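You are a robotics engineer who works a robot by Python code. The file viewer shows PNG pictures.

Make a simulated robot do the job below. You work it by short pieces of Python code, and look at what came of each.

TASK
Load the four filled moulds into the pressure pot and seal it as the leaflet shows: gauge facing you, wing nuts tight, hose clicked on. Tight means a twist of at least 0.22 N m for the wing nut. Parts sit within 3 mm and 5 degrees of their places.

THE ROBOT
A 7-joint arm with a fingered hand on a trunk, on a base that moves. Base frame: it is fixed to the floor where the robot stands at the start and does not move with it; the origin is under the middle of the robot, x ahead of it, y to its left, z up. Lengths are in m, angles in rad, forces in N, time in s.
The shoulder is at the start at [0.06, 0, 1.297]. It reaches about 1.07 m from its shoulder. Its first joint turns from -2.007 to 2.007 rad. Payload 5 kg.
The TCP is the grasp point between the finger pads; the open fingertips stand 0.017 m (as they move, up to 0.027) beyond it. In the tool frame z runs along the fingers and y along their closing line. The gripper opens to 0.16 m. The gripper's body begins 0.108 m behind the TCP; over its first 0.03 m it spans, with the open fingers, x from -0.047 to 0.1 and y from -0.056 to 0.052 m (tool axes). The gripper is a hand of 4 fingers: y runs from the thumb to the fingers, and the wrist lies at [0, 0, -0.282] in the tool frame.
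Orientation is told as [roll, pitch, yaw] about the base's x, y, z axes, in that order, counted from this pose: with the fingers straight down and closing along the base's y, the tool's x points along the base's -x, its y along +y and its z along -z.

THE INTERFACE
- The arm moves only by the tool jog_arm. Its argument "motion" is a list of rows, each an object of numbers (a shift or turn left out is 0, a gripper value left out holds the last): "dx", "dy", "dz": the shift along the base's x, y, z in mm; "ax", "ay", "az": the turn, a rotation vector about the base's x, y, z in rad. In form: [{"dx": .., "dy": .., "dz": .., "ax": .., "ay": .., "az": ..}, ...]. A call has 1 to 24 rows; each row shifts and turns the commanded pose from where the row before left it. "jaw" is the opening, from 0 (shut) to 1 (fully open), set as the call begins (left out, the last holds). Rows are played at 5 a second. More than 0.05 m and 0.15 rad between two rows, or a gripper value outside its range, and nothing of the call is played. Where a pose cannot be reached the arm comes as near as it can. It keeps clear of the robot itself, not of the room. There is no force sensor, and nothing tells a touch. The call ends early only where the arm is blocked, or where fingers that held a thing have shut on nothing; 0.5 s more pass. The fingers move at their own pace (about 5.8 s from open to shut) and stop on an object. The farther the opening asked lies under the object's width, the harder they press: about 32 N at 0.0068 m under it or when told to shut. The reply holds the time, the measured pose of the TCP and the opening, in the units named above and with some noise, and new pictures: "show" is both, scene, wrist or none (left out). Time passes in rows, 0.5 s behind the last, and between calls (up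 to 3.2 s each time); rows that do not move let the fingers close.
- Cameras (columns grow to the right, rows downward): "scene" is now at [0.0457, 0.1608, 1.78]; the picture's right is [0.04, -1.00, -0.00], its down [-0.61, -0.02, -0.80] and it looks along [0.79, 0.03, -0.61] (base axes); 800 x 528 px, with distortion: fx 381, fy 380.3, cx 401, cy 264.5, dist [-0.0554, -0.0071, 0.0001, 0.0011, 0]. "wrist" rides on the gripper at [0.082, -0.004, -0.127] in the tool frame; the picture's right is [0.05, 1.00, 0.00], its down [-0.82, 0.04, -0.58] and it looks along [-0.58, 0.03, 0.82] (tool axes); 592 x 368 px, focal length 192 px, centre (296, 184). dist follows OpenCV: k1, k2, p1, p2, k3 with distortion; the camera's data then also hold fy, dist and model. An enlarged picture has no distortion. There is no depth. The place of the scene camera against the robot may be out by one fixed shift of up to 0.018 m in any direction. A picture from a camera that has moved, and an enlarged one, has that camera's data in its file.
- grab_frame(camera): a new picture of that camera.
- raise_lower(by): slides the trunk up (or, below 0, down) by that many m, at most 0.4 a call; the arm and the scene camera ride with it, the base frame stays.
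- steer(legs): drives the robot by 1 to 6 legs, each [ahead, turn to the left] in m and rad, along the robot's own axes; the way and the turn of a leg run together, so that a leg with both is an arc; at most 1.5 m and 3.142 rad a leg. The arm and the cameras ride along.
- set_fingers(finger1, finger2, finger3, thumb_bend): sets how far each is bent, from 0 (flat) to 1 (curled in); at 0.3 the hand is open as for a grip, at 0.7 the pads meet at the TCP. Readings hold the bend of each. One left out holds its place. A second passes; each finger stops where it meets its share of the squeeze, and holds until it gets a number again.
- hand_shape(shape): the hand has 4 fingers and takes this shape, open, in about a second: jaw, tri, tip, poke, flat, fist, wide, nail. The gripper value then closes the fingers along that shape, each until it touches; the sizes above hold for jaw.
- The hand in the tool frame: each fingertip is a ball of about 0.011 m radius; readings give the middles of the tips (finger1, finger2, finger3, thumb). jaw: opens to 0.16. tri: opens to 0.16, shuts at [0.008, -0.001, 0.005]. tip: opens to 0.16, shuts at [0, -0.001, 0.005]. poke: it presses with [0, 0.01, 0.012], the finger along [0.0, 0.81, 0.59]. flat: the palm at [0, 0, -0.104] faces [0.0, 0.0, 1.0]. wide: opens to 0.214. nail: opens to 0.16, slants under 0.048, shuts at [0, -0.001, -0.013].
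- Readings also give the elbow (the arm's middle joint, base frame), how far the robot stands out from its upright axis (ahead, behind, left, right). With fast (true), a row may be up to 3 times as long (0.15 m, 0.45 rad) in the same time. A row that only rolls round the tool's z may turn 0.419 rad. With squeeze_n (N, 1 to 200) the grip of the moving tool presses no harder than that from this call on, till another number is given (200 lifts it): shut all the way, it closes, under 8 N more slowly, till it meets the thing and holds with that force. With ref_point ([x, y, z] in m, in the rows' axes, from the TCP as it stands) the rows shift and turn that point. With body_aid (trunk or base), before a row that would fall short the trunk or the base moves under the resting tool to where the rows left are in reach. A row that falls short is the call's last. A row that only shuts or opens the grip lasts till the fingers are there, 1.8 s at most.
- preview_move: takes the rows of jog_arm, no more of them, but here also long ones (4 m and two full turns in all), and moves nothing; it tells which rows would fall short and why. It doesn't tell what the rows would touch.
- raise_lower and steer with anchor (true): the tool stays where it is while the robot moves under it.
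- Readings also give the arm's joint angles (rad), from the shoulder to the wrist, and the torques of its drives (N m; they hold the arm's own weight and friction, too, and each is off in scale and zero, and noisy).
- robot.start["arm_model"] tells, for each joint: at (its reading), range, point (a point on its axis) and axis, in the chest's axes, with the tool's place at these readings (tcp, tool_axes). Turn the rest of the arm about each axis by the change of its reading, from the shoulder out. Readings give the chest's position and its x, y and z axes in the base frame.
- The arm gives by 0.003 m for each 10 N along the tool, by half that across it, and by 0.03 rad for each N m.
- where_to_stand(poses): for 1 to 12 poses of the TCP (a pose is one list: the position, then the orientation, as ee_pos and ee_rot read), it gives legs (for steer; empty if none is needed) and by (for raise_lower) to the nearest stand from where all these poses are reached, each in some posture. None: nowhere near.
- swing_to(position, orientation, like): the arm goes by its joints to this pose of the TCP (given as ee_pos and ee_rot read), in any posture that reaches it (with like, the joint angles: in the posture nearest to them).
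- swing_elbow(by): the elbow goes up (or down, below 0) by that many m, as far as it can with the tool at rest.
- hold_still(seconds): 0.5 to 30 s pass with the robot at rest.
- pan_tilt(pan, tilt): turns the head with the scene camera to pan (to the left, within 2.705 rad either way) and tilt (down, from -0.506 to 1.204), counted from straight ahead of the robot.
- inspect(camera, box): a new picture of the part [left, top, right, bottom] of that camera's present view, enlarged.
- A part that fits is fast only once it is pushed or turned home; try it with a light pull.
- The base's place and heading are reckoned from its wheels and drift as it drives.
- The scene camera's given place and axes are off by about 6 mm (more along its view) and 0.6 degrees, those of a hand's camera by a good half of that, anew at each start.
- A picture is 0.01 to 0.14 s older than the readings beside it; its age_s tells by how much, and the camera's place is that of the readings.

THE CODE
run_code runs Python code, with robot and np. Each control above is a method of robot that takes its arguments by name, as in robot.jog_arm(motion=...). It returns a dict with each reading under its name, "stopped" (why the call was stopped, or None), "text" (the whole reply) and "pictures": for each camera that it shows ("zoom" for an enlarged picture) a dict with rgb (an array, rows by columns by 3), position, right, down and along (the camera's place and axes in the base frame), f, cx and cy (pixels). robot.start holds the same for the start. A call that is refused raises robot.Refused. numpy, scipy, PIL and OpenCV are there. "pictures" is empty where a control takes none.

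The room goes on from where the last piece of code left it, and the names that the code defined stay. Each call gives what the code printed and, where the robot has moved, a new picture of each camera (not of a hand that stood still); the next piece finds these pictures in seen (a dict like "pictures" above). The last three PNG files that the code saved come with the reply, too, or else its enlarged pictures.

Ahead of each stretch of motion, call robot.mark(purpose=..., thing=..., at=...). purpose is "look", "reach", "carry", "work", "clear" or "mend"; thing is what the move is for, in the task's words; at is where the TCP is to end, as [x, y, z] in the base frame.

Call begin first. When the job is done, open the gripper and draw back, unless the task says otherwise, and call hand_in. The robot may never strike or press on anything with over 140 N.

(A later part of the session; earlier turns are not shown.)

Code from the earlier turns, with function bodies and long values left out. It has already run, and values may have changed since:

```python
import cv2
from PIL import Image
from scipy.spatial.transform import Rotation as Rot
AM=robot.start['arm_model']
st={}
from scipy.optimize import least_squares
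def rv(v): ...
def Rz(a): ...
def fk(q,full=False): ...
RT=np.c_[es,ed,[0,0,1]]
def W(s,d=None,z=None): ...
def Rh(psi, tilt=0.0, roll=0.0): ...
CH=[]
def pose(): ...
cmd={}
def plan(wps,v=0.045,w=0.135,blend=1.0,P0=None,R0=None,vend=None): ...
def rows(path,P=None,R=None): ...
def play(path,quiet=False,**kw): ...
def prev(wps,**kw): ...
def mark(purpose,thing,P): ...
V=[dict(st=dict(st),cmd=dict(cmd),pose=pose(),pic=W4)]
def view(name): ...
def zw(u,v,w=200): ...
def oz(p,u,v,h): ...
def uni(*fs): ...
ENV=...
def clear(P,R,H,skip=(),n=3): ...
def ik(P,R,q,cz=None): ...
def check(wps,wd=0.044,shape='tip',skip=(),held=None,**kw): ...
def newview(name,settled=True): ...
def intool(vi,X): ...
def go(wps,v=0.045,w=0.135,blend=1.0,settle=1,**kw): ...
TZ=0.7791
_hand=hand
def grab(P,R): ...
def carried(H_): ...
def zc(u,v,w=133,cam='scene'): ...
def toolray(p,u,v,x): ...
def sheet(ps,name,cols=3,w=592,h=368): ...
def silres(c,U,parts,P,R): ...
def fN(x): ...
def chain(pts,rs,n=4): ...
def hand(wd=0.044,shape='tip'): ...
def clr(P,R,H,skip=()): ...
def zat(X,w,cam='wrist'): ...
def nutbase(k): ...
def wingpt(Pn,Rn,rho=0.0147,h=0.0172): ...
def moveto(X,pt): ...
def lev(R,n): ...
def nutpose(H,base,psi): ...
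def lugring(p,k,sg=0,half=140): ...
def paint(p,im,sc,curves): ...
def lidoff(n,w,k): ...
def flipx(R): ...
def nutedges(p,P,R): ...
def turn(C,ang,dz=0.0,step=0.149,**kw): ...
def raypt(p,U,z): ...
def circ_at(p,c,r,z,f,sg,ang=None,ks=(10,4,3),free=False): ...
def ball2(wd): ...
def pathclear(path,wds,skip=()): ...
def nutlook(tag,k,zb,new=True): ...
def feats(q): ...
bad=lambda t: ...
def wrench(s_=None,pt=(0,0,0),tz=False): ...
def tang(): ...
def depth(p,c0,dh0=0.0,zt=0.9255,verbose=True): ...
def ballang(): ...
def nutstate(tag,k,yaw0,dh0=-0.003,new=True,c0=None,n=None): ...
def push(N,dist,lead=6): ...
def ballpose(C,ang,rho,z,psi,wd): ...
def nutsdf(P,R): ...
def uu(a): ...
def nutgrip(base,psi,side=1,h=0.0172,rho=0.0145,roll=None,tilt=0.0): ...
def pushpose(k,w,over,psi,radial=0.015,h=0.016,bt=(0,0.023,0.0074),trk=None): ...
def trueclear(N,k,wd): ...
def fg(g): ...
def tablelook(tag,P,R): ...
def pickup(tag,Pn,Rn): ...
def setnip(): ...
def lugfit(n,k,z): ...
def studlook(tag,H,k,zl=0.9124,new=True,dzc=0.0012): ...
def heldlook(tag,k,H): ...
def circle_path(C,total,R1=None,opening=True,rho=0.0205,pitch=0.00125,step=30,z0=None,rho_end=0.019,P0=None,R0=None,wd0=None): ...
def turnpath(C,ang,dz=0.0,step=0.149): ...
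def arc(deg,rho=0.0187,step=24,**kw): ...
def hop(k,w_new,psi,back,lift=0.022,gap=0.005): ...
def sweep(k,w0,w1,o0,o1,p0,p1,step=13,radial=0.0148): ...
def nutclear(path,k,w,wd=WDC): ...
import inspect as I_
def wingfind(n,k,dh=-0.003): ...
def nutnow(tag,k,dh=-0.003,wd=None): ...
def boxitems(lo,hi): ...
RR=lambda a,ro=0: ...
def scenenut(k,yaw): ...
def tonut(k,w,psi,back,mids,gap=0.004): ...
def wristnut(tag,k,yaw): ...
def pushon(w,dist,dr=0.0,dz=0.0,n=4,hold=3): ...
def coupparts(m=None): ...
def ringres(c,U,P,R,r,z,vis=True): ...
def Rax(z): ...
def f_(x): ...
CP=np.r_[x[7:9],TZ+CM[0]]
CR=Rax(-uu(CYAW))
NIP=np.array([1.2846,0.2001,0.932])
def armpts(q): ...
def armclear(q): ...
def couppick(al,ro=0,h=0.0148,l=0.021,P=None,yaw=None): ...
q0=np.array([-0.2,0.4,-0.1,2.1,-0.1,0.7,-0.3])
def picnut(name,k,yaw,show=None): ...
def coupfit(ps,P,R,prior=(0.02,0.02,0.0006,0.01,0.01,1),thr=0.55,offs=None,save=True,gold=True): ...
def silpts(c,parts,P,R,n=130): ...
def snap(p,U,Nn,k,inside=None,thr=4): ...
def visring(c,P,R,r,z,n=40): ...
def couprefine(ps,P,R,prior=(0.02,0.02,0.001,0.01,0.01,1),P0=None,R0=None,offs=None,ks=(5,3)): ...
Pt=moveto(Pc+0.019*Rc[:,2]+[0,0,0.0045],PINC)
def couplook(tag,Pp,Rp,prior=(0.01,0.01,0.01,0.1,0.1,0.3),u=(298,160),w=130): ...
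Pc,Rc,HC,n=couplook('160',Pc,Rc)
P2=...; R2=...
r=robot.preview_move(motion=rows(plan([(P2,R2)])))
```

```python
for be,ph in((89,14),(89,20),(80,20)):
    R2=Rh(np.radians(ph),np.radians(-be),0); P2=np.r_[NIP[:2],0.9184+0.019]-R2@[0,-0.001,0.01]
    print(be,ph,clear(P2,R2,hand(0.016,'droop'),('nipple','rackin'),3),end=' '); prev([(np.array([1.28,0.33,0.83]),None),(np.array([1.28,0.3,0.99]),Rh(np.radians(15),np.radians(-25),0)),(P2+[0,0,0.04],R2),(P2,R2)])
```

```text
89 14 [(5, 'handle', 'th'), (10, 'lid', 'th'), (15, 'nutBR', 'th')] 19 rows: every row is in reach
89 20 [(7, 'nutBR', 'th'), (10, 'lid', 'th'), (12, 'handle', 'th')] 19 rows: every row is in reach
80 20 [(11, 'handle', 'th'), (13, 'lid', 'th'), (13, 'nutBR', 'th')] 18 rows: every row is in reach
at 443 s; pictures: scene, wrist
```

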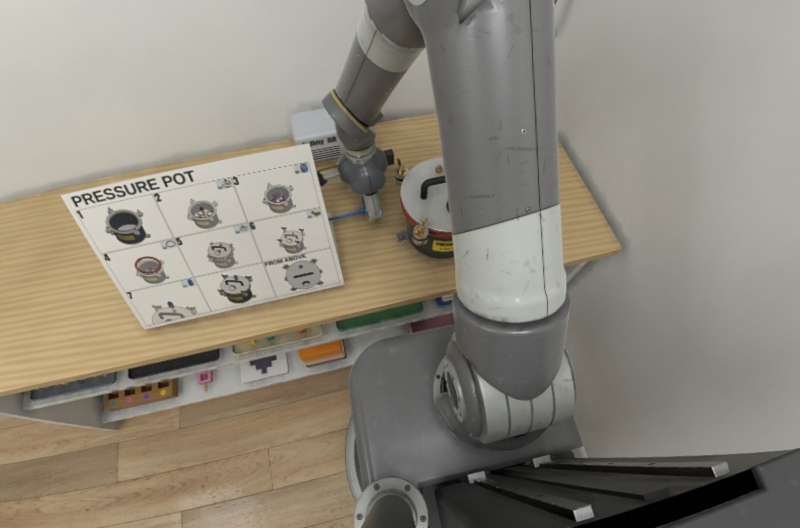

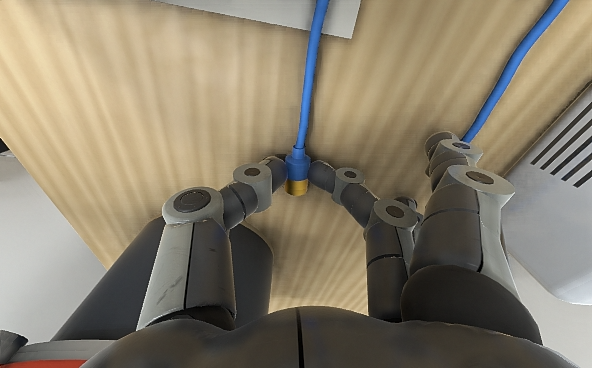

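```python
RNG=np.array(AM['range'])
def ik3(P,R,q,q3):
    m=np.mean(CH,0);c=np.r_[m[:2],st['chest position'][2]];Cm=Rz(m[3]);Pc_=Cm.T@(W(P)-c);Rc_=Cm.T@RT@R
    def f(x):
        p,r=fk(np.r_[x[:2],q3,x[2:]]); return np.r_[Pc_-p,0.3*Rot.from_matrix(Rc_@r.T).as_rotvec()]
    s=least_squares(f,np.r_[q[:2],q[3:]]); return np.r_[s.x[:2],q3,s.x[2:]],np.linalg.norm(s.fun)
R2=Rh(np.radians(17.5),np.radians(-89.5),0); P2=np.r_[NIP[:2],0.9184+0.019]-R2@[0,-0.001,0.01]
print(clear(P2,R2,hand(0.016,'droop'),('nipple','rackin'),8))
for dz in(0,0.04):
  q=np.array([1.2,1.3,1.2,1.4,-0.9,2.0,-1.9])
  for q3 in(1.2,0.9,0.6,0.3,0,-0.3,-0.6,-0.9,-1.2,-1.5):
    q_,e=ik3(P2+[0,0,dz],R2,np.array([0.5+0.6*q3,1.1,q3,1.4,-0.3,2.2,-2.0]),q3); print(dz,q_.round(2),round(e,4),armclear(q_))
print({k:np.round(v,3).tolist() for k,v in hand(0.016,'droop').items() if k in('palm','cam','wrist','box')})
```

```text
[(9, 'handle', 'th'), (10, 'lid', 'th'), (10, 'nutBR', 'th'), (17, 'gasket', 'th'), (21, 'pot', 'th'), (26, 'stBR', 'th'), (56, 'nutBL', 'f2'), (59, 'stBL', 'f2')]
0 [ 1.2   1.56  1.2   1.39 -0.74  2.16 -1.12] 0.0 ([(63, 'wallR'), (105, 'table')], array([ 1.57, -0.08,  1.08]))
0 [ 1.08  1.35  0.9   1.39 -0.52  2.21 -1.39] 0.0 ([(70, 'wallR'), (105, 'table')], array([ 1.55, -0.05,  1.15]))
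0 [ 0.92  1.21  0.6   1.39 -0.4   2.33 -1.67] 0.0 ([(70, 'wallR'), (105, 'table')], array([ 1.51, -0.01,  1.19]))
0 [ 0.73  1.13  0.3   1.39 -0.36  2.52 -1.97] 0.0 ([(70, 'wallR'), (105, 'table')], array([1.46, 0.03, 1.22]))
0 [ 0.54  1.1   0.    1.39 -0.48  2.84 -2.39] 0.0 ([(70, 'wallR'), (105, 'table')], array([1.41, 0.06, 1.23]))
0 [ 0.34  1.06 -0.3   1.48 -0.64  3.14 -2.85] 0.0264 ([(77, 'wallR'), (111, 'nutBR')], array([1.36, 0.09, 1.24]))
0 [ 0.12  1.04 -0.6   1.62 -0.54  3.14 -2.99] 0.0709 ([(90, 'wallR'), (108, 'nutBR')], array([1.29, 0.1 , 1.26]))
0 [-0.11  1.03 -0.9   1.77 -0.47  3.14 -3.11] 0.123 ([(109, 'wallR'), (119, 'nutBR')], array([1.22, 0.1 , 1.26]))
0 [-0.35  1.04 -1.2   1.92 -0.43  3.14 -3.18] 0.1833 ([(139, 'wallR'), (145, 'handle')], array([1.15, 0.09, 1.27]))
0 [-0.59  1.   -1.5   2.1  -0.43  3.14 -3.17] 0.25 ([(181, 'wallR'), (193, 'handle')], array([1.08, 0.06, 1.29]))
0.04 [ 1.21  1.48  1.2   1.42 -0.66  2.16 -1.11] 0.0 ([(62, 'wallR'), (145, 'table')], array([ 1.57, -0.08,  1.11]))
0.04 [ 1.08  1.27  0.9   1.42 -0.48  2.23 -1.39] 0.0 ([(70, 'wallR'), (145, 'table')], array([ 1.54, -0.05,  1.18]))
0.04 [ 0.92  1.13  0.6   1.42 -0.38  2.38 -1.68] 0.0 ([(70, 'wallR'), (145, 'table')], array([ 1.5 , -0.02,  1.22]))
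0.04 [ 0.73  1.05  0.3   1.42 -0.38  2.59 -2.  ] 0.0 ([(70, 'wallR'), (145, 'table')], array([1.46, 0.02, 1.25]))
0.04 [ 0.54  1.02  0.    1.42 -0.61  3.   -2.51] 0.0 ([(70, 'wallR'), (140, 'nutBR')], array([1.41, 0.05, 1.26]))
0.04 [ 0.33  0.97 -0.3   1.54 -0.64  3.14 -2.81] 0.0343 ([(80, 'wallR'), (132, 'nutBR')], array([1.35, 0.07, 1.27]))
0.04 [ 0.11  0.94 -0.6   1.67 -0.56  3.14 -2.94] 0.0769 ([(93, 'wallR'), (132, 'nutBR')], array([1.29, 0.08, 1.29]))
0.04 [-0.12  0.94 -0.9   1.8  -0.49  3.14 -3.05] 0.1254 ([(112, 'wallR'), (146, 'nutBR')], array([1.22, 0.09, 1.3 ]))
0.04 [-0.35  0.93 -1.2   1.94 -0.46  3.14 -3.11] 0.1805 ([(141, 'wallR'), (171, 'handle')], array([1.15, 0.07, 1.31]))
0.04 [-0.6   0.88 -1.5   2.11 -0.46  3.14 -3.09] 0.2405 ([(180, 'wallR'), (215, 'handle')], array([1.09, 0.03, 1.33]))
{'palm': [[-0.03, -0.037, -0.124, 0.02], [-0.03, -0.037, -0.147, 0.02], [-0.03, 0.0, -0.124, 0.02], [-0.03, 0.0, -0.147, 0.02], [-0.03, 0.035, -0.124, 0.02], [-0.03, 0.035, -0.147, 0.02], [0.0, -0.037, -0.124, 0.02], [0.0, -0.037, -0.147, 0.02], [0.0, 0.0, -0.124, 0.02], [0.0, 0.0, -0.147, 0.02], [0.0, 0.035, -0.124, 0.02], [0.0, 0.035, -0.147, 0.02], [0.03, -0.037, -0.124, 0.02], [0.03, -0.037, -0.147, 0.02], [0.03, 0.0, -0.124, 0.02], [0.03, 0.0, -0.147, 0.02], [0.03, 0.035, -0.124, 0.02], [0.03, 0.035, -0.147, 0.02]], 'cam': [[0.055, -0.004, -0.133, 0.017], [0.07, -0.004, -0.133, 0.017], [0.085, -0.004, -0.133, 0.017]], 'wrist': [[0.0, 0.0, -0.17, 0.038], [0.0, 0.0, -0.195, 0.038], [0.0, 0.0, -0.22, 0.038], [0.0, 0.0, -0.26, 0.06], [0.0, 0.0, -0.285, 0.06]], 'box': [[-0.052, 0.0, -0.17, 0.017], [-0.052, 0.0, -0.19, 0.017]]}
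at 443 s; pictures: none, as the robot has not moved
```

```python
def couppose(H,z,ph,xy=None):
    R=Rh(np.radians(ph),np.radians(-89.5),0); R=lev(R,R@H[1][:,2]); return np.r_[NIP[:2] if xy is None else xy,z]-R@H[0],R
ENV.pop('coupler',None)
P2,R2=couppose(HC,0.932+0.022,17.5); P0=cmd['P'].copy()
RB=lambda ps,be:Rh(np.radians(ps),np.radians(-be),0)
wps=[(P0+[0,0,0.022],None,0.008),(P0+[0.004,0.03,0.09],None,0.03),(np.array([1.16,0.285,0.965]),RB(6,14),0.035),(np.array([1.22,0.265,1.02]),RB(11,48),0.035),(P2+[-0.01,0.012,0.04],RB(16,80),0.035),(P2,R2,0.02)]
check(wps,0.016,'droop',held=[[*(HC[0]+l*HC[1][:,2]),0.011] for l in(0.005,0.025)])
mark('carry','hose',P2+[0,0,-0.0356]); go(wps[:1],blend=0.4,settle=0)
Pc,Rc,HC,n=couplook('161',HC,None)
```

```text
21 rows; clearance [(0, 'table', 'held', 0), (14, 'lid', 'palm', 0), (15, 'handle', 'th', 20), (15, 'nipple', 'held', 20), (17, 'nutBL', 'palm', 0), (21, 'stBL', 'palm', 0)]
   q end [ 0.76  1.06  0.33  1.42 -0.37  2.55 -1.97  0.  ] min [-0.02  0.41  0.23  1.42 -0.43  0.67 -1.97  0.  ] max [0.76 1.06 0.33 2.02 0.03 2.55 0.13 0.  ]
21 rows: every row is in reach
t 444.2 stop None | cmd [1.137  0.2325 0.8208] fk-cmd [-1.4 -1.3  0.4] ee-cmd [-1.4 -1.5  1. ] rot err [ 0.001 -0.004  0.004] w 0.0154
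   q [-0.014, 0.527, 0.246, 2.026, -0.436, 0.717, 0.106] tau [-1.35, -18.98, -1.04, -9.96, -0.24, 0.05, -0.01] chest z 1.0866 elbow [ 1.214 -0.014  1.401]
cam-derived minus cmd [-1.4 -1.5  0.3] [ 0.0002 -0.0045  0.0051] readings minus cmd [-1.4 -1.4  0.7] [ 0.001  -0.0036  0.0039]
coupler face [1.1573 0.2324 0.8084] axis [-0.995 -0.091 -0.043] heading 5.2 168/200
refined face [1.1551 0.2321 0.8112] axis [-0.995 -0.095 -0.033] heading 5.4 89/104
[[0.0296, 0.0941, 0.004], [0.0004, 0.0167, 0.0057], [-0.0302, 0.0943, 0.0034], [0.0002, -0.0213, 0.0042]] 0.0154 mid in tool [-0.0003 -0.0008  0.0108] axis [1.    0.004 0.012] F [ 0.9 -0.   0. ]
at 444 s; pictures: scene, wrist, o.png
```

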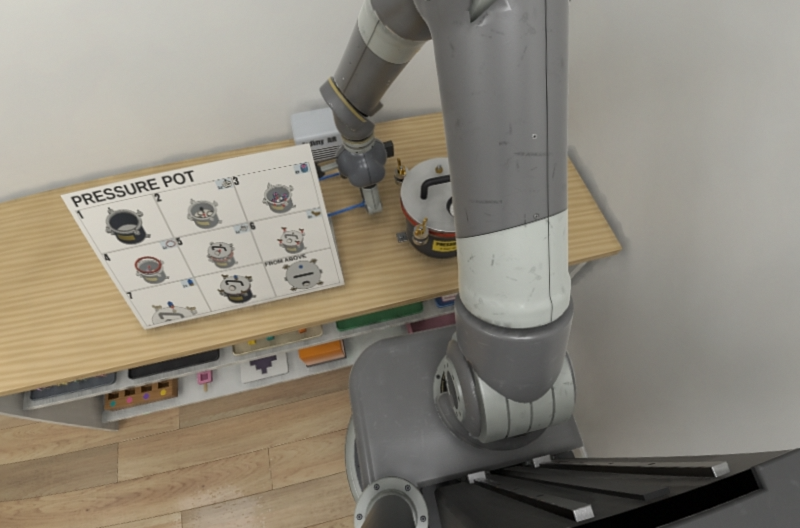

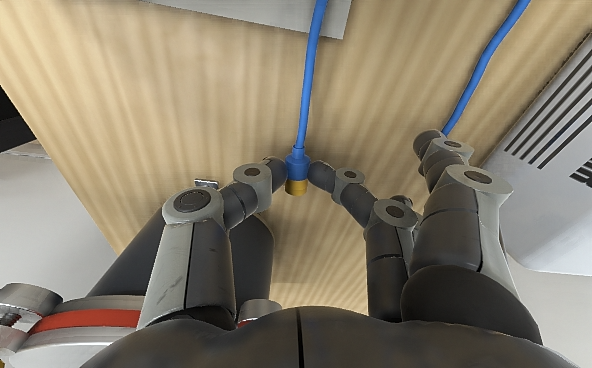

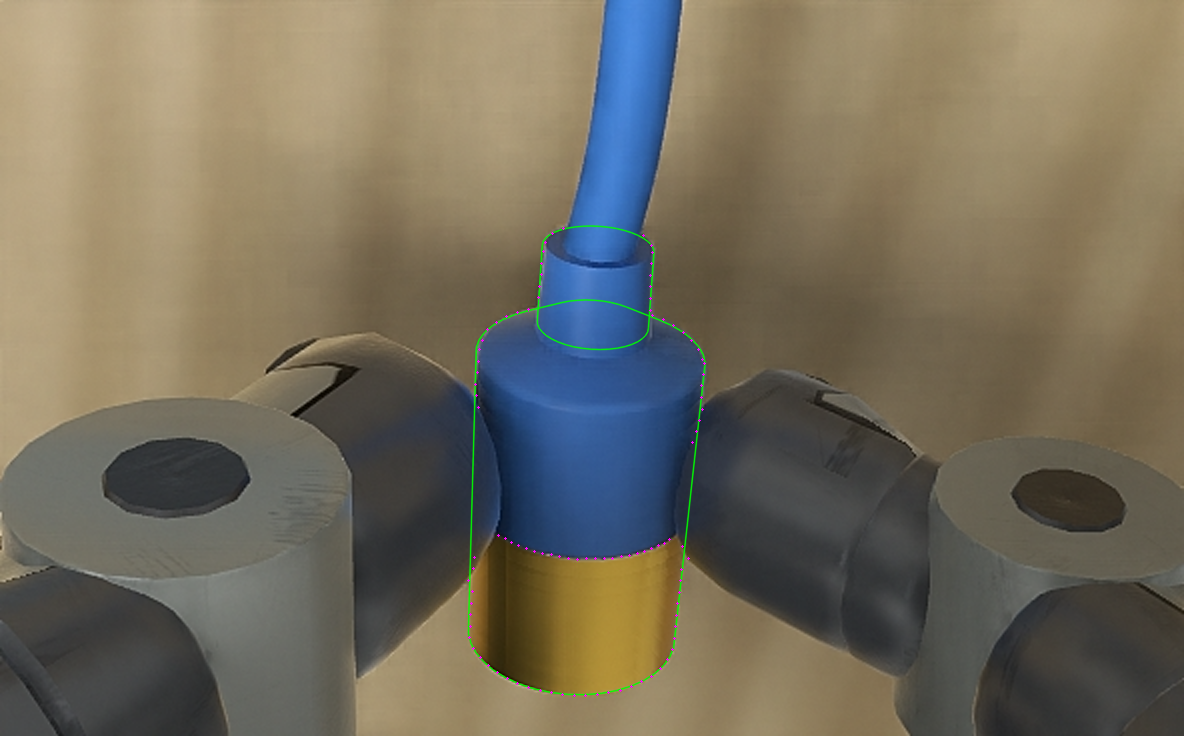

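```python
P2,R2=couppose(HC,0.932+0.03,18)
wps2=wps[1:4]+[(P2+[-0.01,0.012,0.035],RB(16,80),0.035),(P2,R2,0.02)]
check(wps2,0.016,'droop',held=[[*(HC[0]+l*HC[1][:,2]),0.011] for l in(0.005,0.025)])
go(wps2,w=0.12)
Pc,Rc,HC,n=couplook('162',HC,None,u=(298,175),w=150)
```

```text
18 rows; clearance [(20, 'handle', 'th', 17), (23, 'compressor', 'f3', 2), (23, 'nipple', 'held', 17), (25, 'nutBL', 'palm', 0), (26, 'leaflet', 'cam', 2), (26, 'table', 'held', 0)]
   q end [ 0.76  1.06  0.35  1.41 -0.41  2.6  -1.98  0.  ] min [-0.01  0.41  0.25  1.41 -0.43  0.74 -1.98  0.  ] max [0.76 1.06 0.35 2.01 0.03 2.6  0.08 0.  ]
18 rows: every row is in reach
STOPPED clock: 446.5
ee_pos: [1.4979, -0.283, 0.9965]
ee_rot: [-0.007, 0.585, -0.468]
gripper_width: 0.0
shape: tip
bend: [0.02, 0.7, 0.01, 0.7]
fingertips: [[0.0298, 0.1232, -0.0139], [-0.0005, 0.0093, 0.0072], [-0.0306, 0.1245, -0.0139], [0.0003, -0.0123, 0.0047]]
joint angles: [0.572, 0.497, 0.487, 1.709, -0.059, 1.429, -0.885]
joint torques: [-1.26, -18.8, 0.71, -12.1, 0.7, 0.71, 0.16]
elbow: [1.4112, -0.6264, 1.4091]
joints allow a turn about the tool's z of: [5.411, -2.793]
trunk travel left (down, up): [-0.696, 0.294]
robot x, y, heading: [1.1779, -0.7622, 0.908]
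stands out: [0.715, 0.302, 0.345, 0.345]
chest position: [1.1795, -0.76, 1.0866]
chest axes: [[0.6175, 0.7866, -0.0002], [-0.7866, 0.6175, -0.0004], [-0.0003, 0.0004, 1.0]]
head pan, tilt: [-0.201, 1.1]
stopped in row 10: the held thing left the tool; the commanded pose is now the measured one
t 446.5 stop stopped in row 10: the held thing left the tool; the commanded pose is now the measured one | cmd [1.2946 0.2042 0.9812] fk-cmd [-101.4   65.8   15.1] ee-cmd [-100.9   67.5   15.3] rot err [ 0.224 -0.973 -0.142] w 0.0
   q [0.572, 0.497, 0.487, 1.709, -0.059, 1.429, -0.885] tau [-1.26, -18.8, 0.71, -12.1, 0.7, 0.71, 0.16] chest z 1.0866 elbow [ 1.323 -0.058  1.409]
Traceback (most recent call last):
  File "code287", line 4, in <module>
    go(wps2,w=0.12)
    ~~^^^^^^^^^^^^^
  File "code45", line 2, in go
    p=plan(wps,v,w,blend);return play(p+[p[-1]]*settle,**kw)
                                 ~~~~^^^^^^^^^^^^^^^^^^^^^^^
  File "code23", line 45, in play
    print('STOPPED',r['text']);rep();raise RuntimeError('stopped')
                                     ^^^^^^^^^^^^^^^^^^^^^^^^^^^^^
RuntimeError: stopped
at 447 s; pictures: scene, wrist
```

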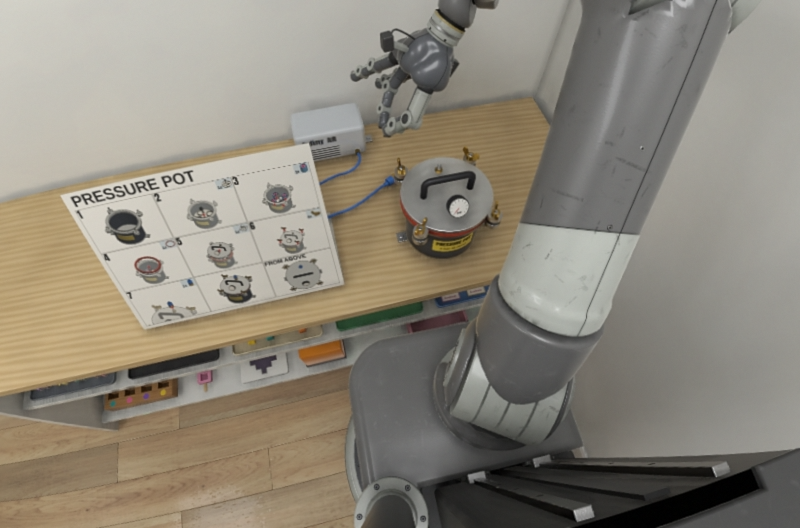

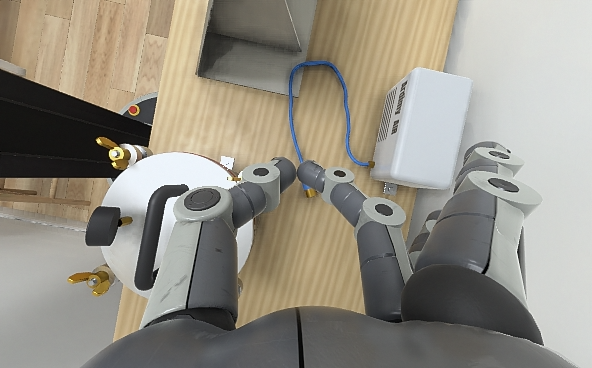

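```python
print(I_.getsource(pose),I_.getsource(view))
P_,R_=pose(); cmd['P'],cmd['R']=P_.copy(),R_.copy(); newview('163'); print(cmd['P'],Rot.from_matrix(cmd['R']).as_rotvec())
n=zw(305,180,70); s=zc(390,183,45); nh=zw(330,120,200)
X=oz(s,400,264,0.01); print(X)
nl=[(i,v['name'],v['st']['gripper_width'],v['st']['fingertips'],v['pose'][0].round(4),v['pose'][1][2].round(2)) for i,v in enumerate(V) if v['st'].get('shape')=='nail']
for x in nl: print(x)
sheet([n,s,nh],'a.png',3,600,390)
sheet([V[i]['pic']['rgb'][110:230,200:393] for i,*_ in nl if 'pic' in V[i]][:6],'b.png',3,600,373)
```

```text
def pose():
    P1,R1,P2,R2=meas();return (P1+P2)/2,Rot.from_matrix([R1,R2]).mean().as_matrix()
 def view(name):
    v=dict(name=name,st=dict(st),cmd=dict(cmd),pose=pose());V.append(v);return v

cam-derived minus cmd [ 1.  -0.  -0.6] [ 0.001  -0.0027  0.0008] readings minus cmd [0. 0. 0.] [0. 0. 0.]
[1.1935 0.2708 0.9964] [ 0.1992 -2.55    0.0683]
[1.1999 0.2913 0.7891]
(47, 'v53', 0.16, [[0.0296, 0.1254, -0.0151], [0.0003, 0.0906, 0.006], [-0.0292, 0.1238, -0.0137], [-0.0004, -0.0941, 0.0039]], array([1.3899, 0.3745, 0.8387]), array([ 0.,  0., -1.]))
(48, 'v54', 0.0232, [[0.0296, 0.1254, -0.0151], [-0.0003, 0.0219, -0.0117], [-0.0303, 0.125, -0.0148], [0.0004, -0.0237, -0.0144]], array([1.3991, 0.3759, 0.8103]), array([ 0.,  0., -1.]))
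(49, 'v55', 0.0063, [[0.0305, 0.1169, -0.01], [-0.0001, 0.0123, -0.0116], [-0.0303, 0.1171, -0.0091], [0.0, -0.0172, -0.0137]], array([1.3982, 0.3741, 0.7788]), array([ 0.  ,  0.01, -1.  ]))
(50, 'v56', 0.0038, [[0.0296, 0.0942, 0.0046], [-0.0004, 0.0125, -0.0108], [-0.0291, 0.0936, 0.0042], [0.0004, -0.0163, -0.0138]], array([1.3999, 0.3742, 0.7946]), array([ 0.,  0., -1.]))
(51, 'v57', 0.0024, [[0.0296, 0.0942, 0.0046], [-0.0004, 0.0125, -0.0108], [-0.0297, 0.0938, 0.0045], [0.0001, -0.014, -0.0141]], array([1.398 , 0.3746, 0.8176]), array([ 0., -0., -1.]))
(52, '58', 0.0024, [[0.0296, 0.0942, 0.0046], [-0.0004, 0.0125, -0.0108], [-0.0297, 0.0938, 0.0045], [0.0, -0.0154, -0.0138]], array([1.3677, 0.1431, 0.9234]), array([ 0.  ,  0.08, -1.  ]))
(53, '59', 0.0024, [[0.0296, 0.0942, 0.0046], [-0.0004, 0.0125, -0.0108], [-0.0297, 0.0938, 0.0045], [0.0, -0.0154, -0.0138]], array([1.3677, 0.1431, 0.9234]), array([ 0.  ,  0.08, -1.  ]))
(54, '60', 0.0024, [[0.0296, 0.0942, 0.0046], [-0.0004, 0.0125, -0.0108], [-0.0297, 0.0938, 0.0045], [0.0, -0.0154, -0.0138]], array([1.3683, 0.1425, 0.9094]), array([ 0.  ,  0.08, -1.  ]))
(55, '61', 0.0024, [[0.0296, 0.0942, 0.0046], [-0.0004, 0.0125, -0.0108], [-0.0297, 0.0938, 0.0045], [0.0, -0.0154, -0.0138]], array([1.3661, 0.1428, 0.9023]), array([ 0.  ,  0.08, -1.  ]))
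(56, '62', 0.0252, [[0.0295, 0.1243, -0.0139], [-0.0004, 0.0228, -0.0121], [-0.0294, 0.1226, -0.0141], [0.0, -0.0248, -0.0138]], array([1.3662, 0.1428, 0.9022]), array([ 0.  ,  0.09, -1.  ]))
at 447 s; pictures: a.png, b.png
```

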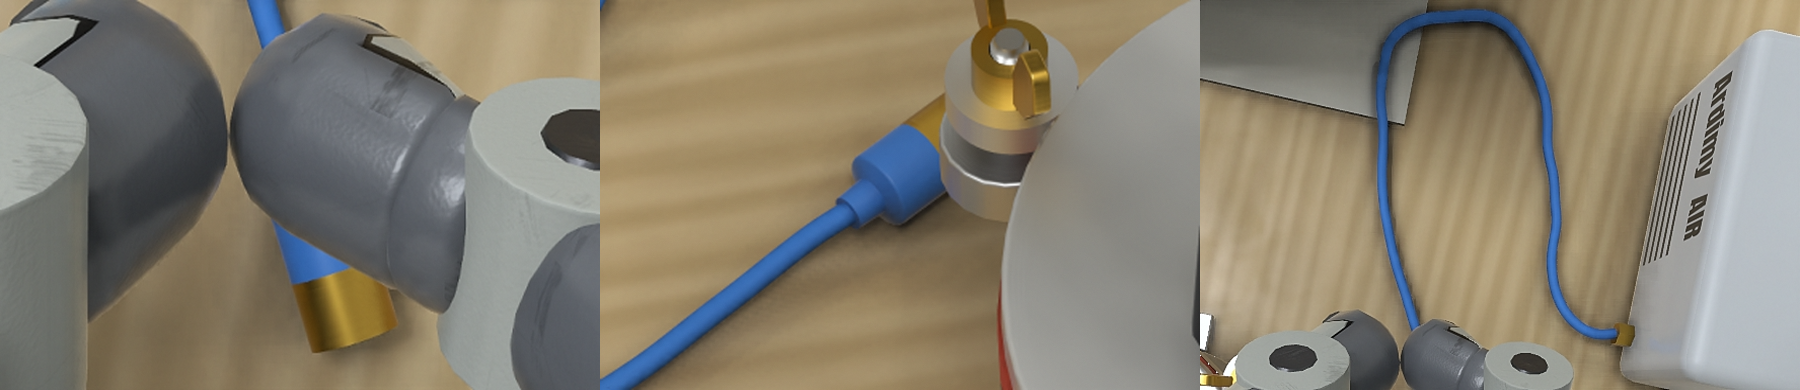

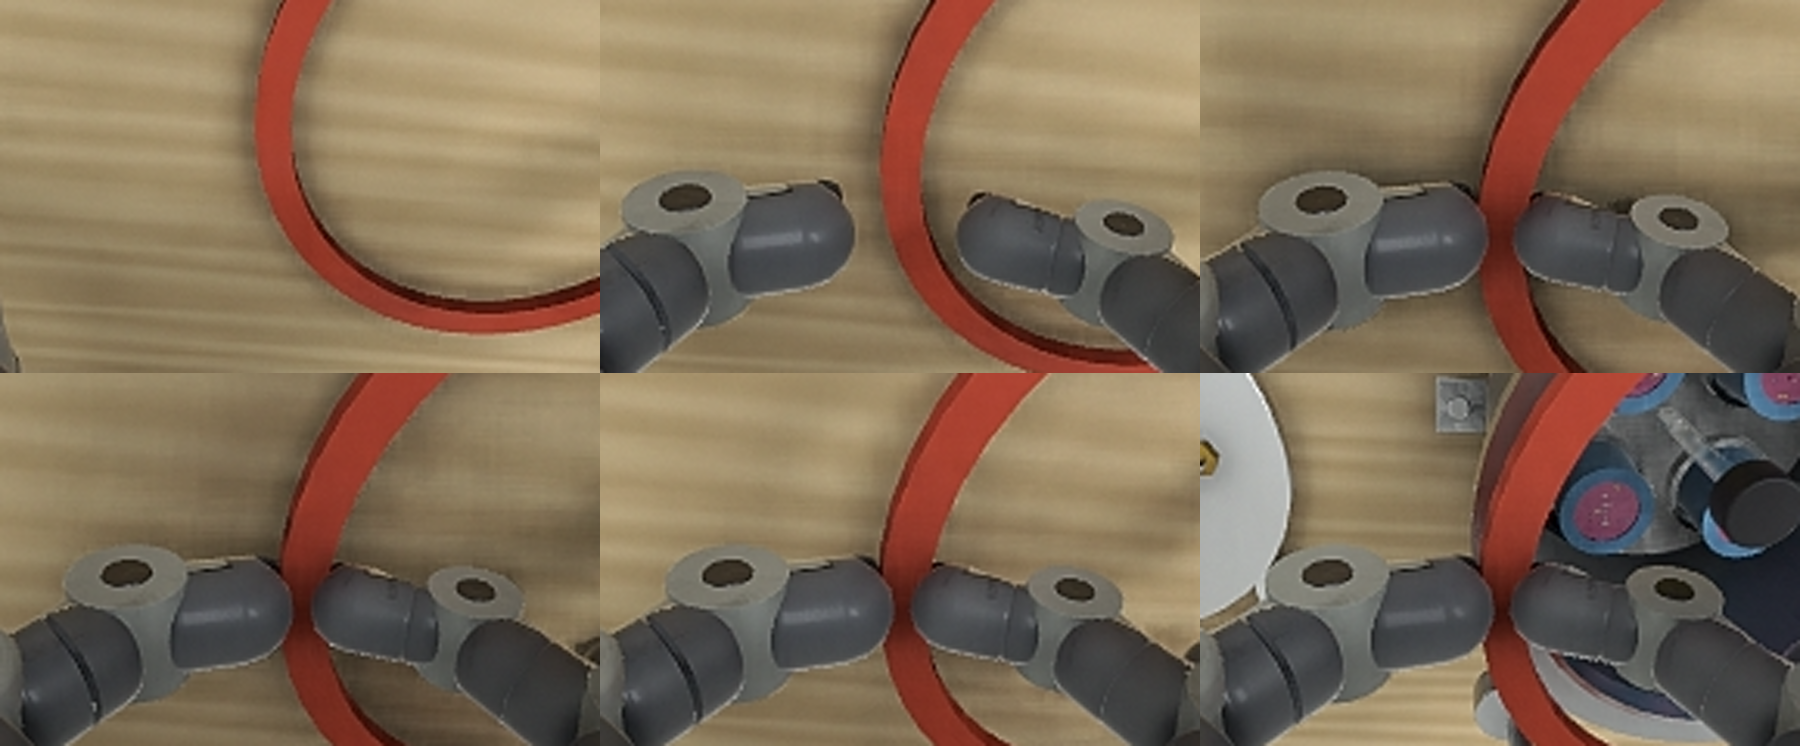

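```python
Pi=X+0.018*uu(27); Ri=Rax(-uu(27))
x0=oz(n,356*592/600,335*368/390,0.012); print(x0,Pi)
Pc,Rc=coupfit([n,s],np.r_[(x0[:2]+Pi[:2])/2,TZ+0.01],Ri,save=False); Pc,Rc=couprefine([n,s],Pc,Rc,P0=np.r_[Pc[:2],TZ+0.01])
CP=Pc.copy(); CP[2]=TZ+0.01; CYAW=np.degrees(np.arctan2(-Rc[1,2],-Rc[0,2])); CR=Rax(-uu(CYAW))
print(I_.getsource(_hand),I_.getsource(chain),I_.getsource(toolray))
p=V[48]['pic']; Image.fromarray(cv2.resize(p['rgb'],None,fx=3,fy=3,interpolation=cv2.INTER_CUBIC)).save('b.png')
```

```text
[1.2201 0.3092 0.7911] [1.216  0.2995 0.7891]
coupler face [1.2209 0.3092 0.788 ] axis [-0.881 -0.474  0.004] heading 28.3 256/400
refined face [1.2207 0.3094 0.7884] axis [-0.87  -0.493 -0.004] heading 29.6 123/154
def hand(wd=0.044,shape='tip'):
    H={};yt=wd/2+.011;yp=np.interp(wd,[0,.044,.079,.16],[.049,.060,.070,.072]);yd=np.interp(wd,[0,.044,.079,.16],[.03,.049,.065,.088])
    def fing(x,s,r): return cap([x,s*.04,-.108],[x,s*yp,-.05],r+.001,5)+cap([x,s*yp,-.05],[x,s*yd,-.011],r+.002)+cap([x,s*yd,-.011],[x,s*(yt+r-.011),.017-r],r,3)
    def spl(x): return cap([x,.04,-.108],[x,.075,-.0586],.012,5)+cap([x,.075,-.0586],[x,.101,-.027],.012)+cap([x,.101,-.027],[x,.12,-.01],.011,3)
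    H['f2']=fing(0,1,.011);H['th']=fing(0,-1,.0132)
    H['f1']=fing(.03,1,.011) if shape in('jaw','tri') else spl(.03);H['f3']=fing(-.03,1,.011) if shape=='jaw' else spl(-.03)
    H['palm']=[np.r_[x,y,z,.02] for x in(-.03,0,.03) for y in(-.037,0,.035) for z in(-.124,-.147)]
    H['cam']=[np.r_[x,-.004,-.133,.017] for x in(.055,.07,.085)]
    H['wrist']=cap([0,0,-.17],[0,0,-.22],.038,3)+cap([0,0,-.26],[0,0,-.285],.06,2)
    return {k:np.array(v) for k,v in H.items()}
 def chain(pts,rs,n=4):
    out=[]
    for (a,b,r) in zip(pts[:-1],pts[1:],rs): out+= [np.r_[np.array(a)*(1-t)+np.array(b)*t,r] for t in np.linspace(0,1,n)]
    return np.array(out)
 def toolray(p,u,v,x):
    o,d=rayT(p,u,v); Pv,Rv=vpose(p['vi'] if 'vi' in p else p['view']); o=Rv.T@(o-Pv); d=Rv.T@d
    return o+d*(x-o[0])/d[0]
at 447 s; pictures: o.png, o2.png, b.png
```

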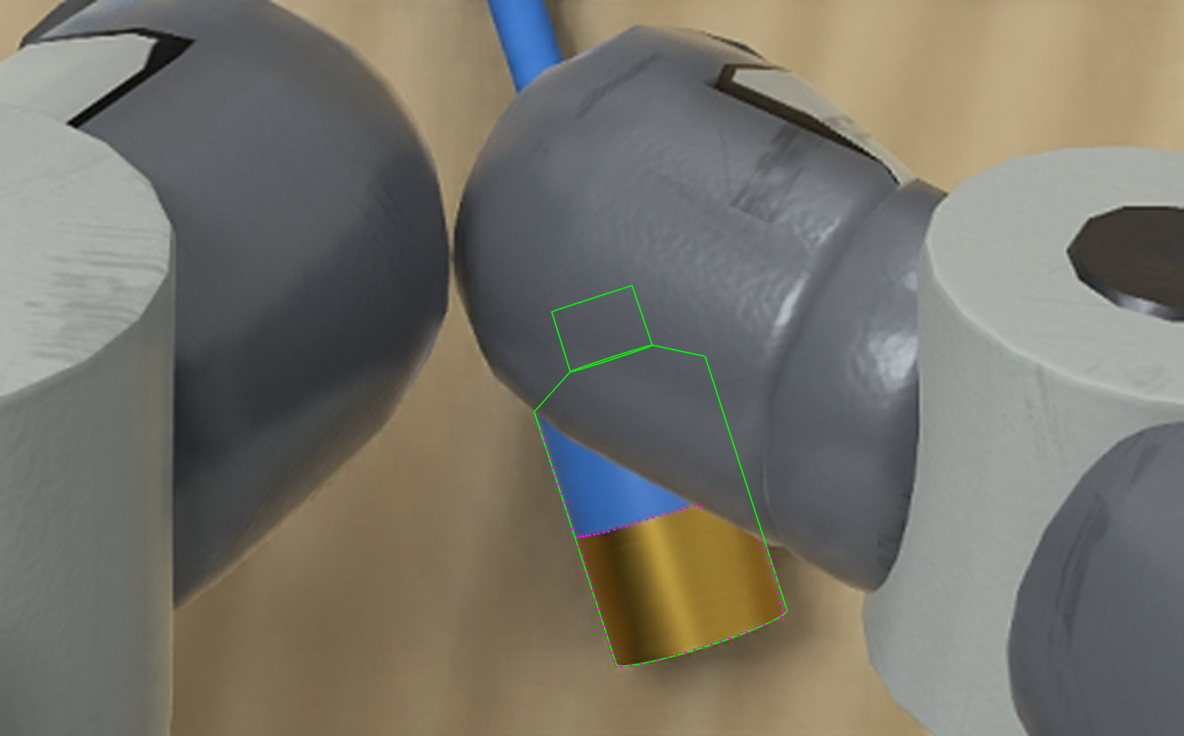

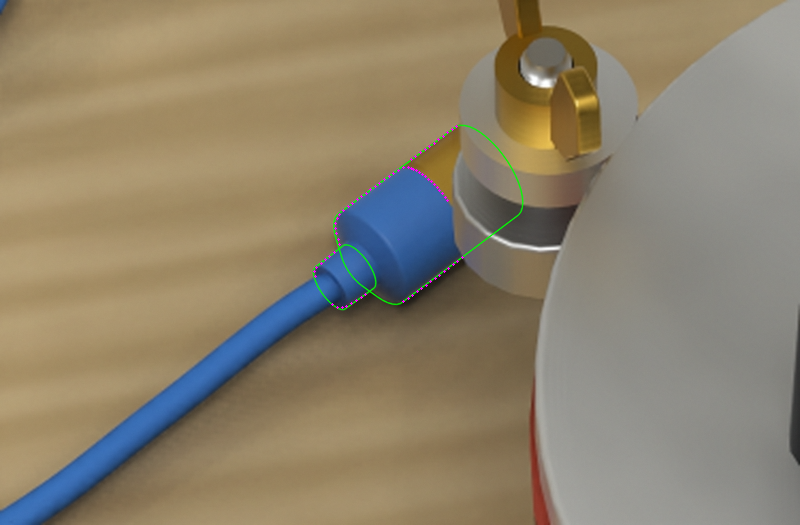

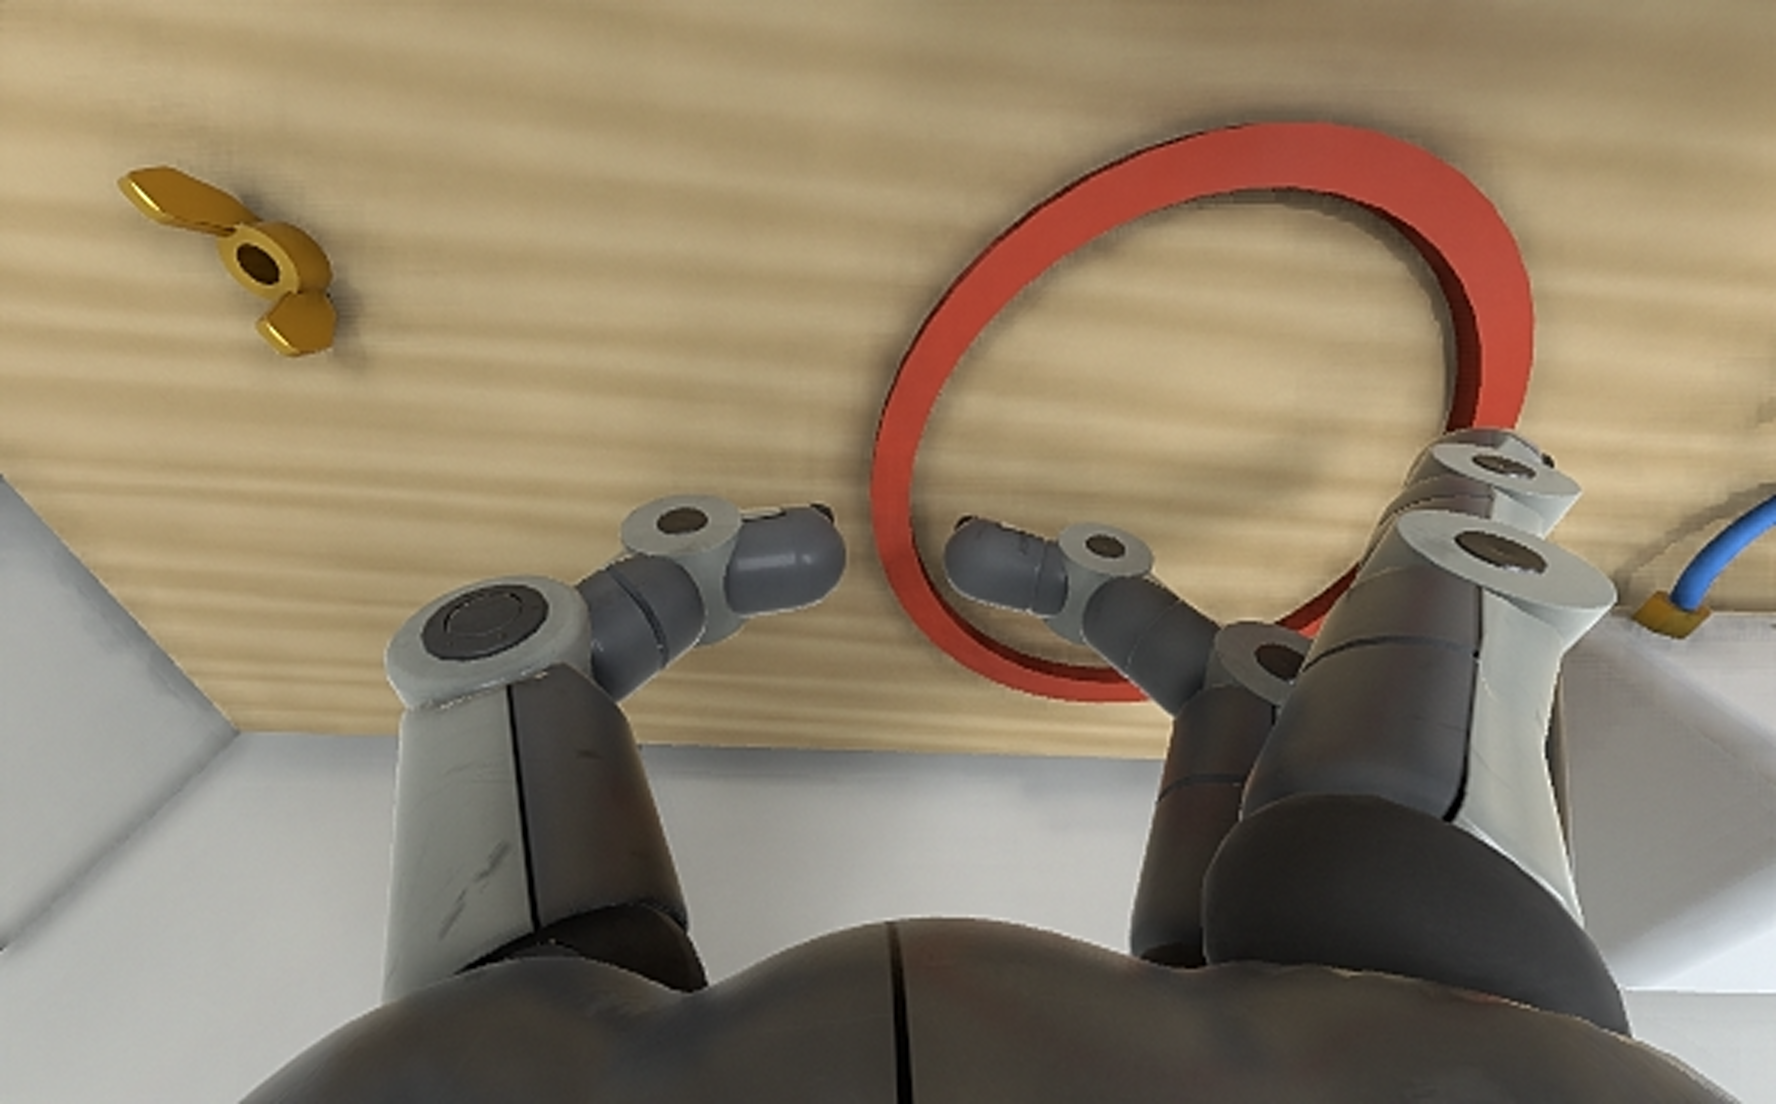

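```python
for nm,(u,v,x) in dict(thj=(682,521,0.0132),thk=(485,620,0.015),fj=(1103,545,0.011),fk=(1282,660,0.0125),thn=(834,515,0.0),fn=(957,524,0.0),thn2=(826,505,0.005)).items(): print(nm,toolray(V[48]['pic'],u/3-0.33,v/3-0.33,x).round(4))
for nm,(u,v,x) in dict(thj=(250,174,0.0132),thk=(186,201,0.015),fj=(350,176,0.011),fk=(395,213,0.0125)).items(): print('tip',nm,toolray([v_ for v_ in V if v_['name']=='161'][0]['pic'],u,v,x).round(4))
print(np.array(hand(0.016,'tip')['th']).round(4)[[0,3,7,11]])
```

```text
thj [ 0.0132 -0.0471 -0.0196]
thk [ 0.015  -0.0685 -0.0548]
fj [ 0.011   0.046  -0.0186]
fk [ 0.0125  0.0659 -0.0546]
thn [ 0.     -0.0164  0.0071]
fn [0.     0.0167 0.0053]
thn2 [ 0.005  -0.0182  0.0037]
tip thj [ 0.0132 -0.0324 -0.0192]
tip thk [ 0.015  -0.0588 -0.0501]
tip fj [ 0.011   0.0355 -0.0128]
tip fk [ 0.0125  0.0508 -0.0504]
[[ 0.     -0.04   -0.108   0.016 ]
 [ 0.     -0.056  -0.05    0.016 ]
 [ 0.     -0.0328 -0.018   0.0145]
 [ 0.     -0.02    0.004   0.0132]]
at 447 s; pictures: none, as the robot has not moved
```

```python
_hand3=hand
def hand(wd=0.044,shape='tip'):
    if not shape.startswith('nail'): return _hand3(wd,shape)
    H=dict(_hand3(wd,'droop' if shape=='naild' else 'tip')); e=(wd-0.023)/2
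    H['th']=chain([(0,-0.04,-0.108),(0,-0.0685-0.5*e,-0.055),(0,-0.047-e,-0.0196),(0,-0.0237-e,-0.014)],(0.016,0.0145,0.0132),6)
    H['f2']=chain([(0,0.04,-0.108),(0,0.066+0.5*e,-0.0546),(0,0.046+e,-0.0186),(0,0.022+e,-0.0117)],(0.013,0.0125,0.011),6)
    return H
def sbox(lo,hi):
    lo,hi=np.array(lo),np.array(hi)
    def f(X):
        q=np.abs(X-(lo+hi)/2)-(hi-lo)/2; return np.linalg.norm(np.maximum(q,0),axis=1)+np.minimum(q.max(1),0)
    return f
ENV['compressor']=uni(sbox((0.998,0.412,TZ-0.05),(1.164,0.5,TZ+0.089)),sbox((1.135,0.402,TZ-0.05),(1.152,0.42,TZ+0.02)),sbox((1.16,0.445,TZ-0.05),(1.185,0.467,TZ+0.006)))
PINN=np.array([0,-0.001,-0.0128])
def nailpick(ps,al,ro,l=0.021,P=None,yaw=None,wd=0.03):
    P=CP if P is None else P; yaw=CYAW if yaw is None else yaw
    R=rv(-uu(ps)*np.radians(ro))@Rh(np.radians(ps),np.radians(al),0); Pq=P-l*uu(yaw)-R@PINN
    H=hand(wd,'nail'); A=np.vstack([H['th'],H['f2']]); Pq[2]-=((Pq+A[:,:3]@R.T)[:,2]-A[:,3]).min()-TZ
    return Pq,R
for ps in(0,10,20,30,40,45,50,55):
    for al,ro in((0,0),(15,-3),(25,-6)):
        P,R=nailpick(ps,al,ro); q,e=ik(P,R,q0); print(ps,al,ro,clear(P,R,hand(0.03,'nail'),('table',),5),armclear(q)[0][0])
```

```text
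0 0 0 [(-3, 'compressor', 'f1'), (-2, 'table', 'f1'), (7, 'nutBL', 'palm'), (13, 'lid', 'palm'), (19, 'gasket', 'palm')] (87, 'nutBL')
0 15 -3 [(-3, 'compressor', 'f1'), (-2, 'table', 'f1'), (2, 'nutBL', 'palm'), (7, 'lid', 'palm'), (17, 'stBL', 'palm')] (52, 'leaflet')
0 25 -6 [(-2, 'compressor', 'f1'), (1, 'table', 'f1'), (10, 'lid', 'palm'), (12, 'leaflet', 'wrist'), (14, 'nutBL', 'palm')] (9, 'leaflet')
10 0 0 [(-12, 'compressor', 'f1'), (-2, 'table', 'f1'), (7, 'nutBL', 'palm'), (13, 'lid', 'palm'), (15, 'pot', 'th')] (87, 'nutBL')
10 15 -3 [(-13, 'compressor', 'f1'), (-2, 'table', 'f1'), (0, 'nutBL', 'palm'), (7, 'lid', 'palm'), (15, 'stBL', 'palm')] (50, 'leaflet')
10 25 -6 [(-14, 'compressor', 'f1'), (1, 'table', 'f1'), (2, 'leaflet', 'wrist'), (3, 'lid', 'palm'), (5, 'nutBL', 'palm')] (3, 'leaflet')
20 0 0 [(-9, 'compressor', 'f1'), (-2, 'table', 'f1'), (7, 'nutBL', 'palm'), (10, 'lid', 'palm'), (11, 'pot', 'th')] (87, 'nutBL')
20 15 -3 [(-10, 'compressor', 'f1'), (-2, 'table', 'f1'), (1, 'nutBL', 'palm'), (6, 'lid', 'palm'), (12, 'pot', 'th')] (51, 'leaflet')
20 25 -6 [(-12, 'compressor', 'f1'), (-5, 'nutBL', 'palm'), (-2, 'lid', 'palm'), (0, 'leaflet', 'wrist'), (1, 'table', 'f1')] (6, 'leaflet')
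30 0 0 [(-7, 'compressor', 'f3'), (-2, 'table', 'f1'), (1, 'nutBL', 'palm'), (5, 'lid', 'palm'), (10, 'pot', 'th')] (87, 'nutBL')
30 15 -3 [(-7, 'compressor', 'f3'), (-4, 'nutBL', 'palm'), (-2, 'table', 'f1'), (-1, 'lid', 'palm'), (8, 'pot', 'th')] (54, 'leaflet')
30 25 -6 [(-13, 'nutBL', 'palm'), (-8, 'compressor', 'f3'), (-4, 'lid', 'palm'), (1, 'stBL', 'palm'), (1, 'table', 'f1')] (14, 'leaflet')
40 0 0 [(-15, 'compressor', 'f3'), (-4, 'nutBL', 'palm'), (-2, 'table', 'f1'), (2, 'lid', 'palm'), (12, 'pot', 'th')] (87, 'nutBL')
40 15 -3 [(-11, 'nutBL', 'palm'), (-9, 'compressor', 'f3'), (-4, 'lid', 'palm'), (-2, 'table', 'f1'), (4, 'stBL', 'palm')] (60, 'leaflet')
40 25 -6 [(-13, 'lid', 'palm'), (-13, 'nutBL', 'palm'), (-8, 'compressor', 'f3'), (-3, 'stBL', 'palm'), (1, 'table', 'f1')] (29, 'leaflet')
45 0 0 [(-14, 'compressor', 'f3'), (-4, 'nutBL', 'palm'), (-2, 'table', 'f1'), (2, 'lid', 'palm'), (11, 'stBL', 'palm')] (87, 'nutBL')
45 15 -3 [(-11, 'lid', 'palm'), (-11, 'nutBL', 'palm'), (-6, 'compressor', 'f3'), (-2, 'stBL', 'palm'), (-2, 'table', 'f1')] (63, 'leaflet')
45 25 -6 [(-19, 'lid', 'palm'), (-13, 'nutBL', 'palm'), (-9, 'stBL', 'palm'), (-2, 'compressor', 'f3'), (1, 'table', 'f1')] (37, 'leaflet')
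50 0 0 [(-5, 'compressor', 'f3'), (-3, 'nutBL', 'palm'), (-2, 'table', 'f1'), (2, 'lid', 'palm'), (12, 'stBL', 'palm')] (87, 'nutBL')
50 15 -3 [(-18, 'lid', 'palm'), (-11, 'nutBL', 'palm'), (-7, 'stBL', 'palm'), (-3, 'compressor', 'f3'), (-2, 'table', 'f1')] (68, 'leaflet')
50 25 -6 [(-21, 'lid', 'palm'), (-18, 'nutBL', 'palm'), (-14, 'stBL', 'palm'), (1, 'table', 'f1'), (4, 'compressor', 'f3')] (46, 'leaflet')
55 0 0 [(-2, 'table', 'f1'), (-1, 'nutBL', 'palm'), (4, 'lid', 'palm'), (5, 'compressor', 'f3'), (13, 'stBL', 'palm')] (87, 'nutBL')
55 15 -3 [(-20, 'lid', 'palm'), (-18, 'nutBL', 'palm'), (-14, 'stBL', 'palm'), (-2, 'table', 'f1'), (5, 'gasket', 'palm')] (68, 'nutBL')
55 25 -6 [(-21, 'lid', 'palm'), (-19, 'nutBL', 'palm'), (-16, 'stBL', 'palm'), (-3, 'pot', 'palm'), (-2, 'gasket', 'palm')] (55, 'leaflet')
at 447 s; pictures: none, as the robot has not moved
```

```python
for ps in(0,-5,-10,-15):
    for al,ro in((0,-2),(-8,-3),(-15,-5),(-25,-7)):
        P,R=nailpick(ps,al,ro,l=0.015,wd=0.044); print(ps,al,ro,clear(P,R,hand(0.044,'nail'),('table',),5),clear(P,R,hand(0.02,'naild'),('table',),2))
```

```text
0 0 -2 [(3, 'compressor', 'f1'), (4, 'table', 'f1'), (5, 'nutBL', 'palm'), (11, 'lid', 'palm'), (16, 'pot', 'palm')] [(-14, 'table', 'f1'), (2, 'compressor', 'f1')]
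0 -8 -3 [(2, 'table', 'f3'), (3, 'compressor', 'f1'), (5, 'nutBL', 'palm'), (9, 'lid', 'palm'), (10, 'gasket', 'palm')] [(-16, 'table', 'f3'), (1, 'compressor', 'f1')]
0 -15 -5 [(-1, 'nutBL', 'palm'), (2, 'lid', 'palm'), (3, 'compressor', 'f1'), (3, 'gasket', 'palm'), (4, 'pot', 'palm')] [(-15, 'table', 'f3'), (-1, 'nutBL', 'palm')]
0 -25 -7 [(-1, 'gasket', 'palm'), (-1, 'lid', 'palm'), (-1, 'pot', 'palm'), (4, 'compressor', 'f1'), (5, 'table', 'f3')] [(-14, 'table', 'f3'), (-1, 'gasket', 'palm')]
-5 0 -2 [(4, 'table', 'f1'), (5, 'nutBL', 'palm'), (11, 'compressor', 'f1'), (12, 'lid', 'palm'), (15, 'pot', 'palm')] [(-14, 'table', 'f1'), (5, 'nutBL', 'palm')]
-5 -8 -3 [(2, 'table', 'f3'), (6, 'nutBL', 'palm'), (7, 'lid', 'palm'), (7, 'pot', 'palm'), (8, 'gasket', 'palm')] [(-16, 'table', 'f3'), (6, 'nutBL', 'palm')]
-5 -15 -5 [(-3, 'lid', 'palm'), (-2, 'nutBL', 'palm'), (-1, 'gasket', 'palm'), (0, 'pot', 'palm'), (4, 'table', 'f3')] [(-15, 'table', 'f3'), (-3, 'lid', 'palm')]
-5 -25 -7 [(-9, 'pot', 'palm'), (-8, 'gasket', 'palm'), (-6, 'lid', 'palm'), (5, 'table', 'f3'), (6, 'nutBL', 'palm')] [(-14, 'table', 'f3'), (-9, 'pot', 'palm')]
-10 0 -2 [(4, 'table', 'f1'), (6, 'nutBL', 'palm'), (12, 'lid', 'palm'), (14, 'compressor', 'f1'), (15, 'gasket', 'palm')] [(-14, 'table', 'f1'), (6, 'nutBL', 'palm')]
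-10 -8 -3 [(2, 'table', 'f3'), (3, 'nutBL', 'palm'), (4, 'lid', 'palm'), (5, 'pot', 'palm'), (6, 'gasket', 'palm')] [(-16, 'table', 'f3'), (3, 'nutBL', 'palm')]
-10 -15 -5 [(-7, 'lid', 'palm'), (-5, 'gasket', 'palm'), (-3, 'pot', 'palm'), (-2, 'nutBL', 'palm'), (4, 'table', 'f3')] [(-15, 'table', 'f3'), (-7, 'lid', 'palm')]
-10 -25 -7 [(-15, 'gasket', 'palm'), (-15, 'pot', 'palm'), (-11, 'lid', 'palm'), (1, 'nutBL', 'palm'), (5, 'table', 'f3')] [(-15, 'gasket', 'palm'), (-15, 'pot', 'palm')]
-15 0 -2 [(4, 'table', 'f1'), (6, 'nutBL', 'palm'), (9, 'lid', 'palm'), (15, 'gasket', 'palm'), (15, 'pot', 'palm')] [(-14, 'table', 'f1'), (6, 'nutBL', 'palm')]
-15 -8 -3 [(1, 'nutBL', 'palm'), (2, 'table', 'f3'), (3, 'lid', 'palm'), (4, 'gasket', 'palm'), (4, 'pot', 'palm')] [(-16, 'table', 'f3'), (1, 'nutBL', 'palm')]
-15 -15 -5 [(-10, 'lid', 'palm'), (-7, 'gasket', 'palm'), (-6, 'pot', 'palm'), (-1, 'nutBL', 'palm'), (4, 'table', 'f3')] [(-15, 'table', 'f3'), (-10, 'lid', 'palm')]
-15 -25 -7 [(-21, 'gasket', 'palm'), (-18, 'pot', 'palm'), (-13, 'lid', 'palm'), (-4, 'nutBL', 'palm'), (5, 'table', 'f3')] [(-21, 'gasket', 'palm'), (-18, 'pot', 'palm')]
at 447 s; pictures: none, as the robot has not moved
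```

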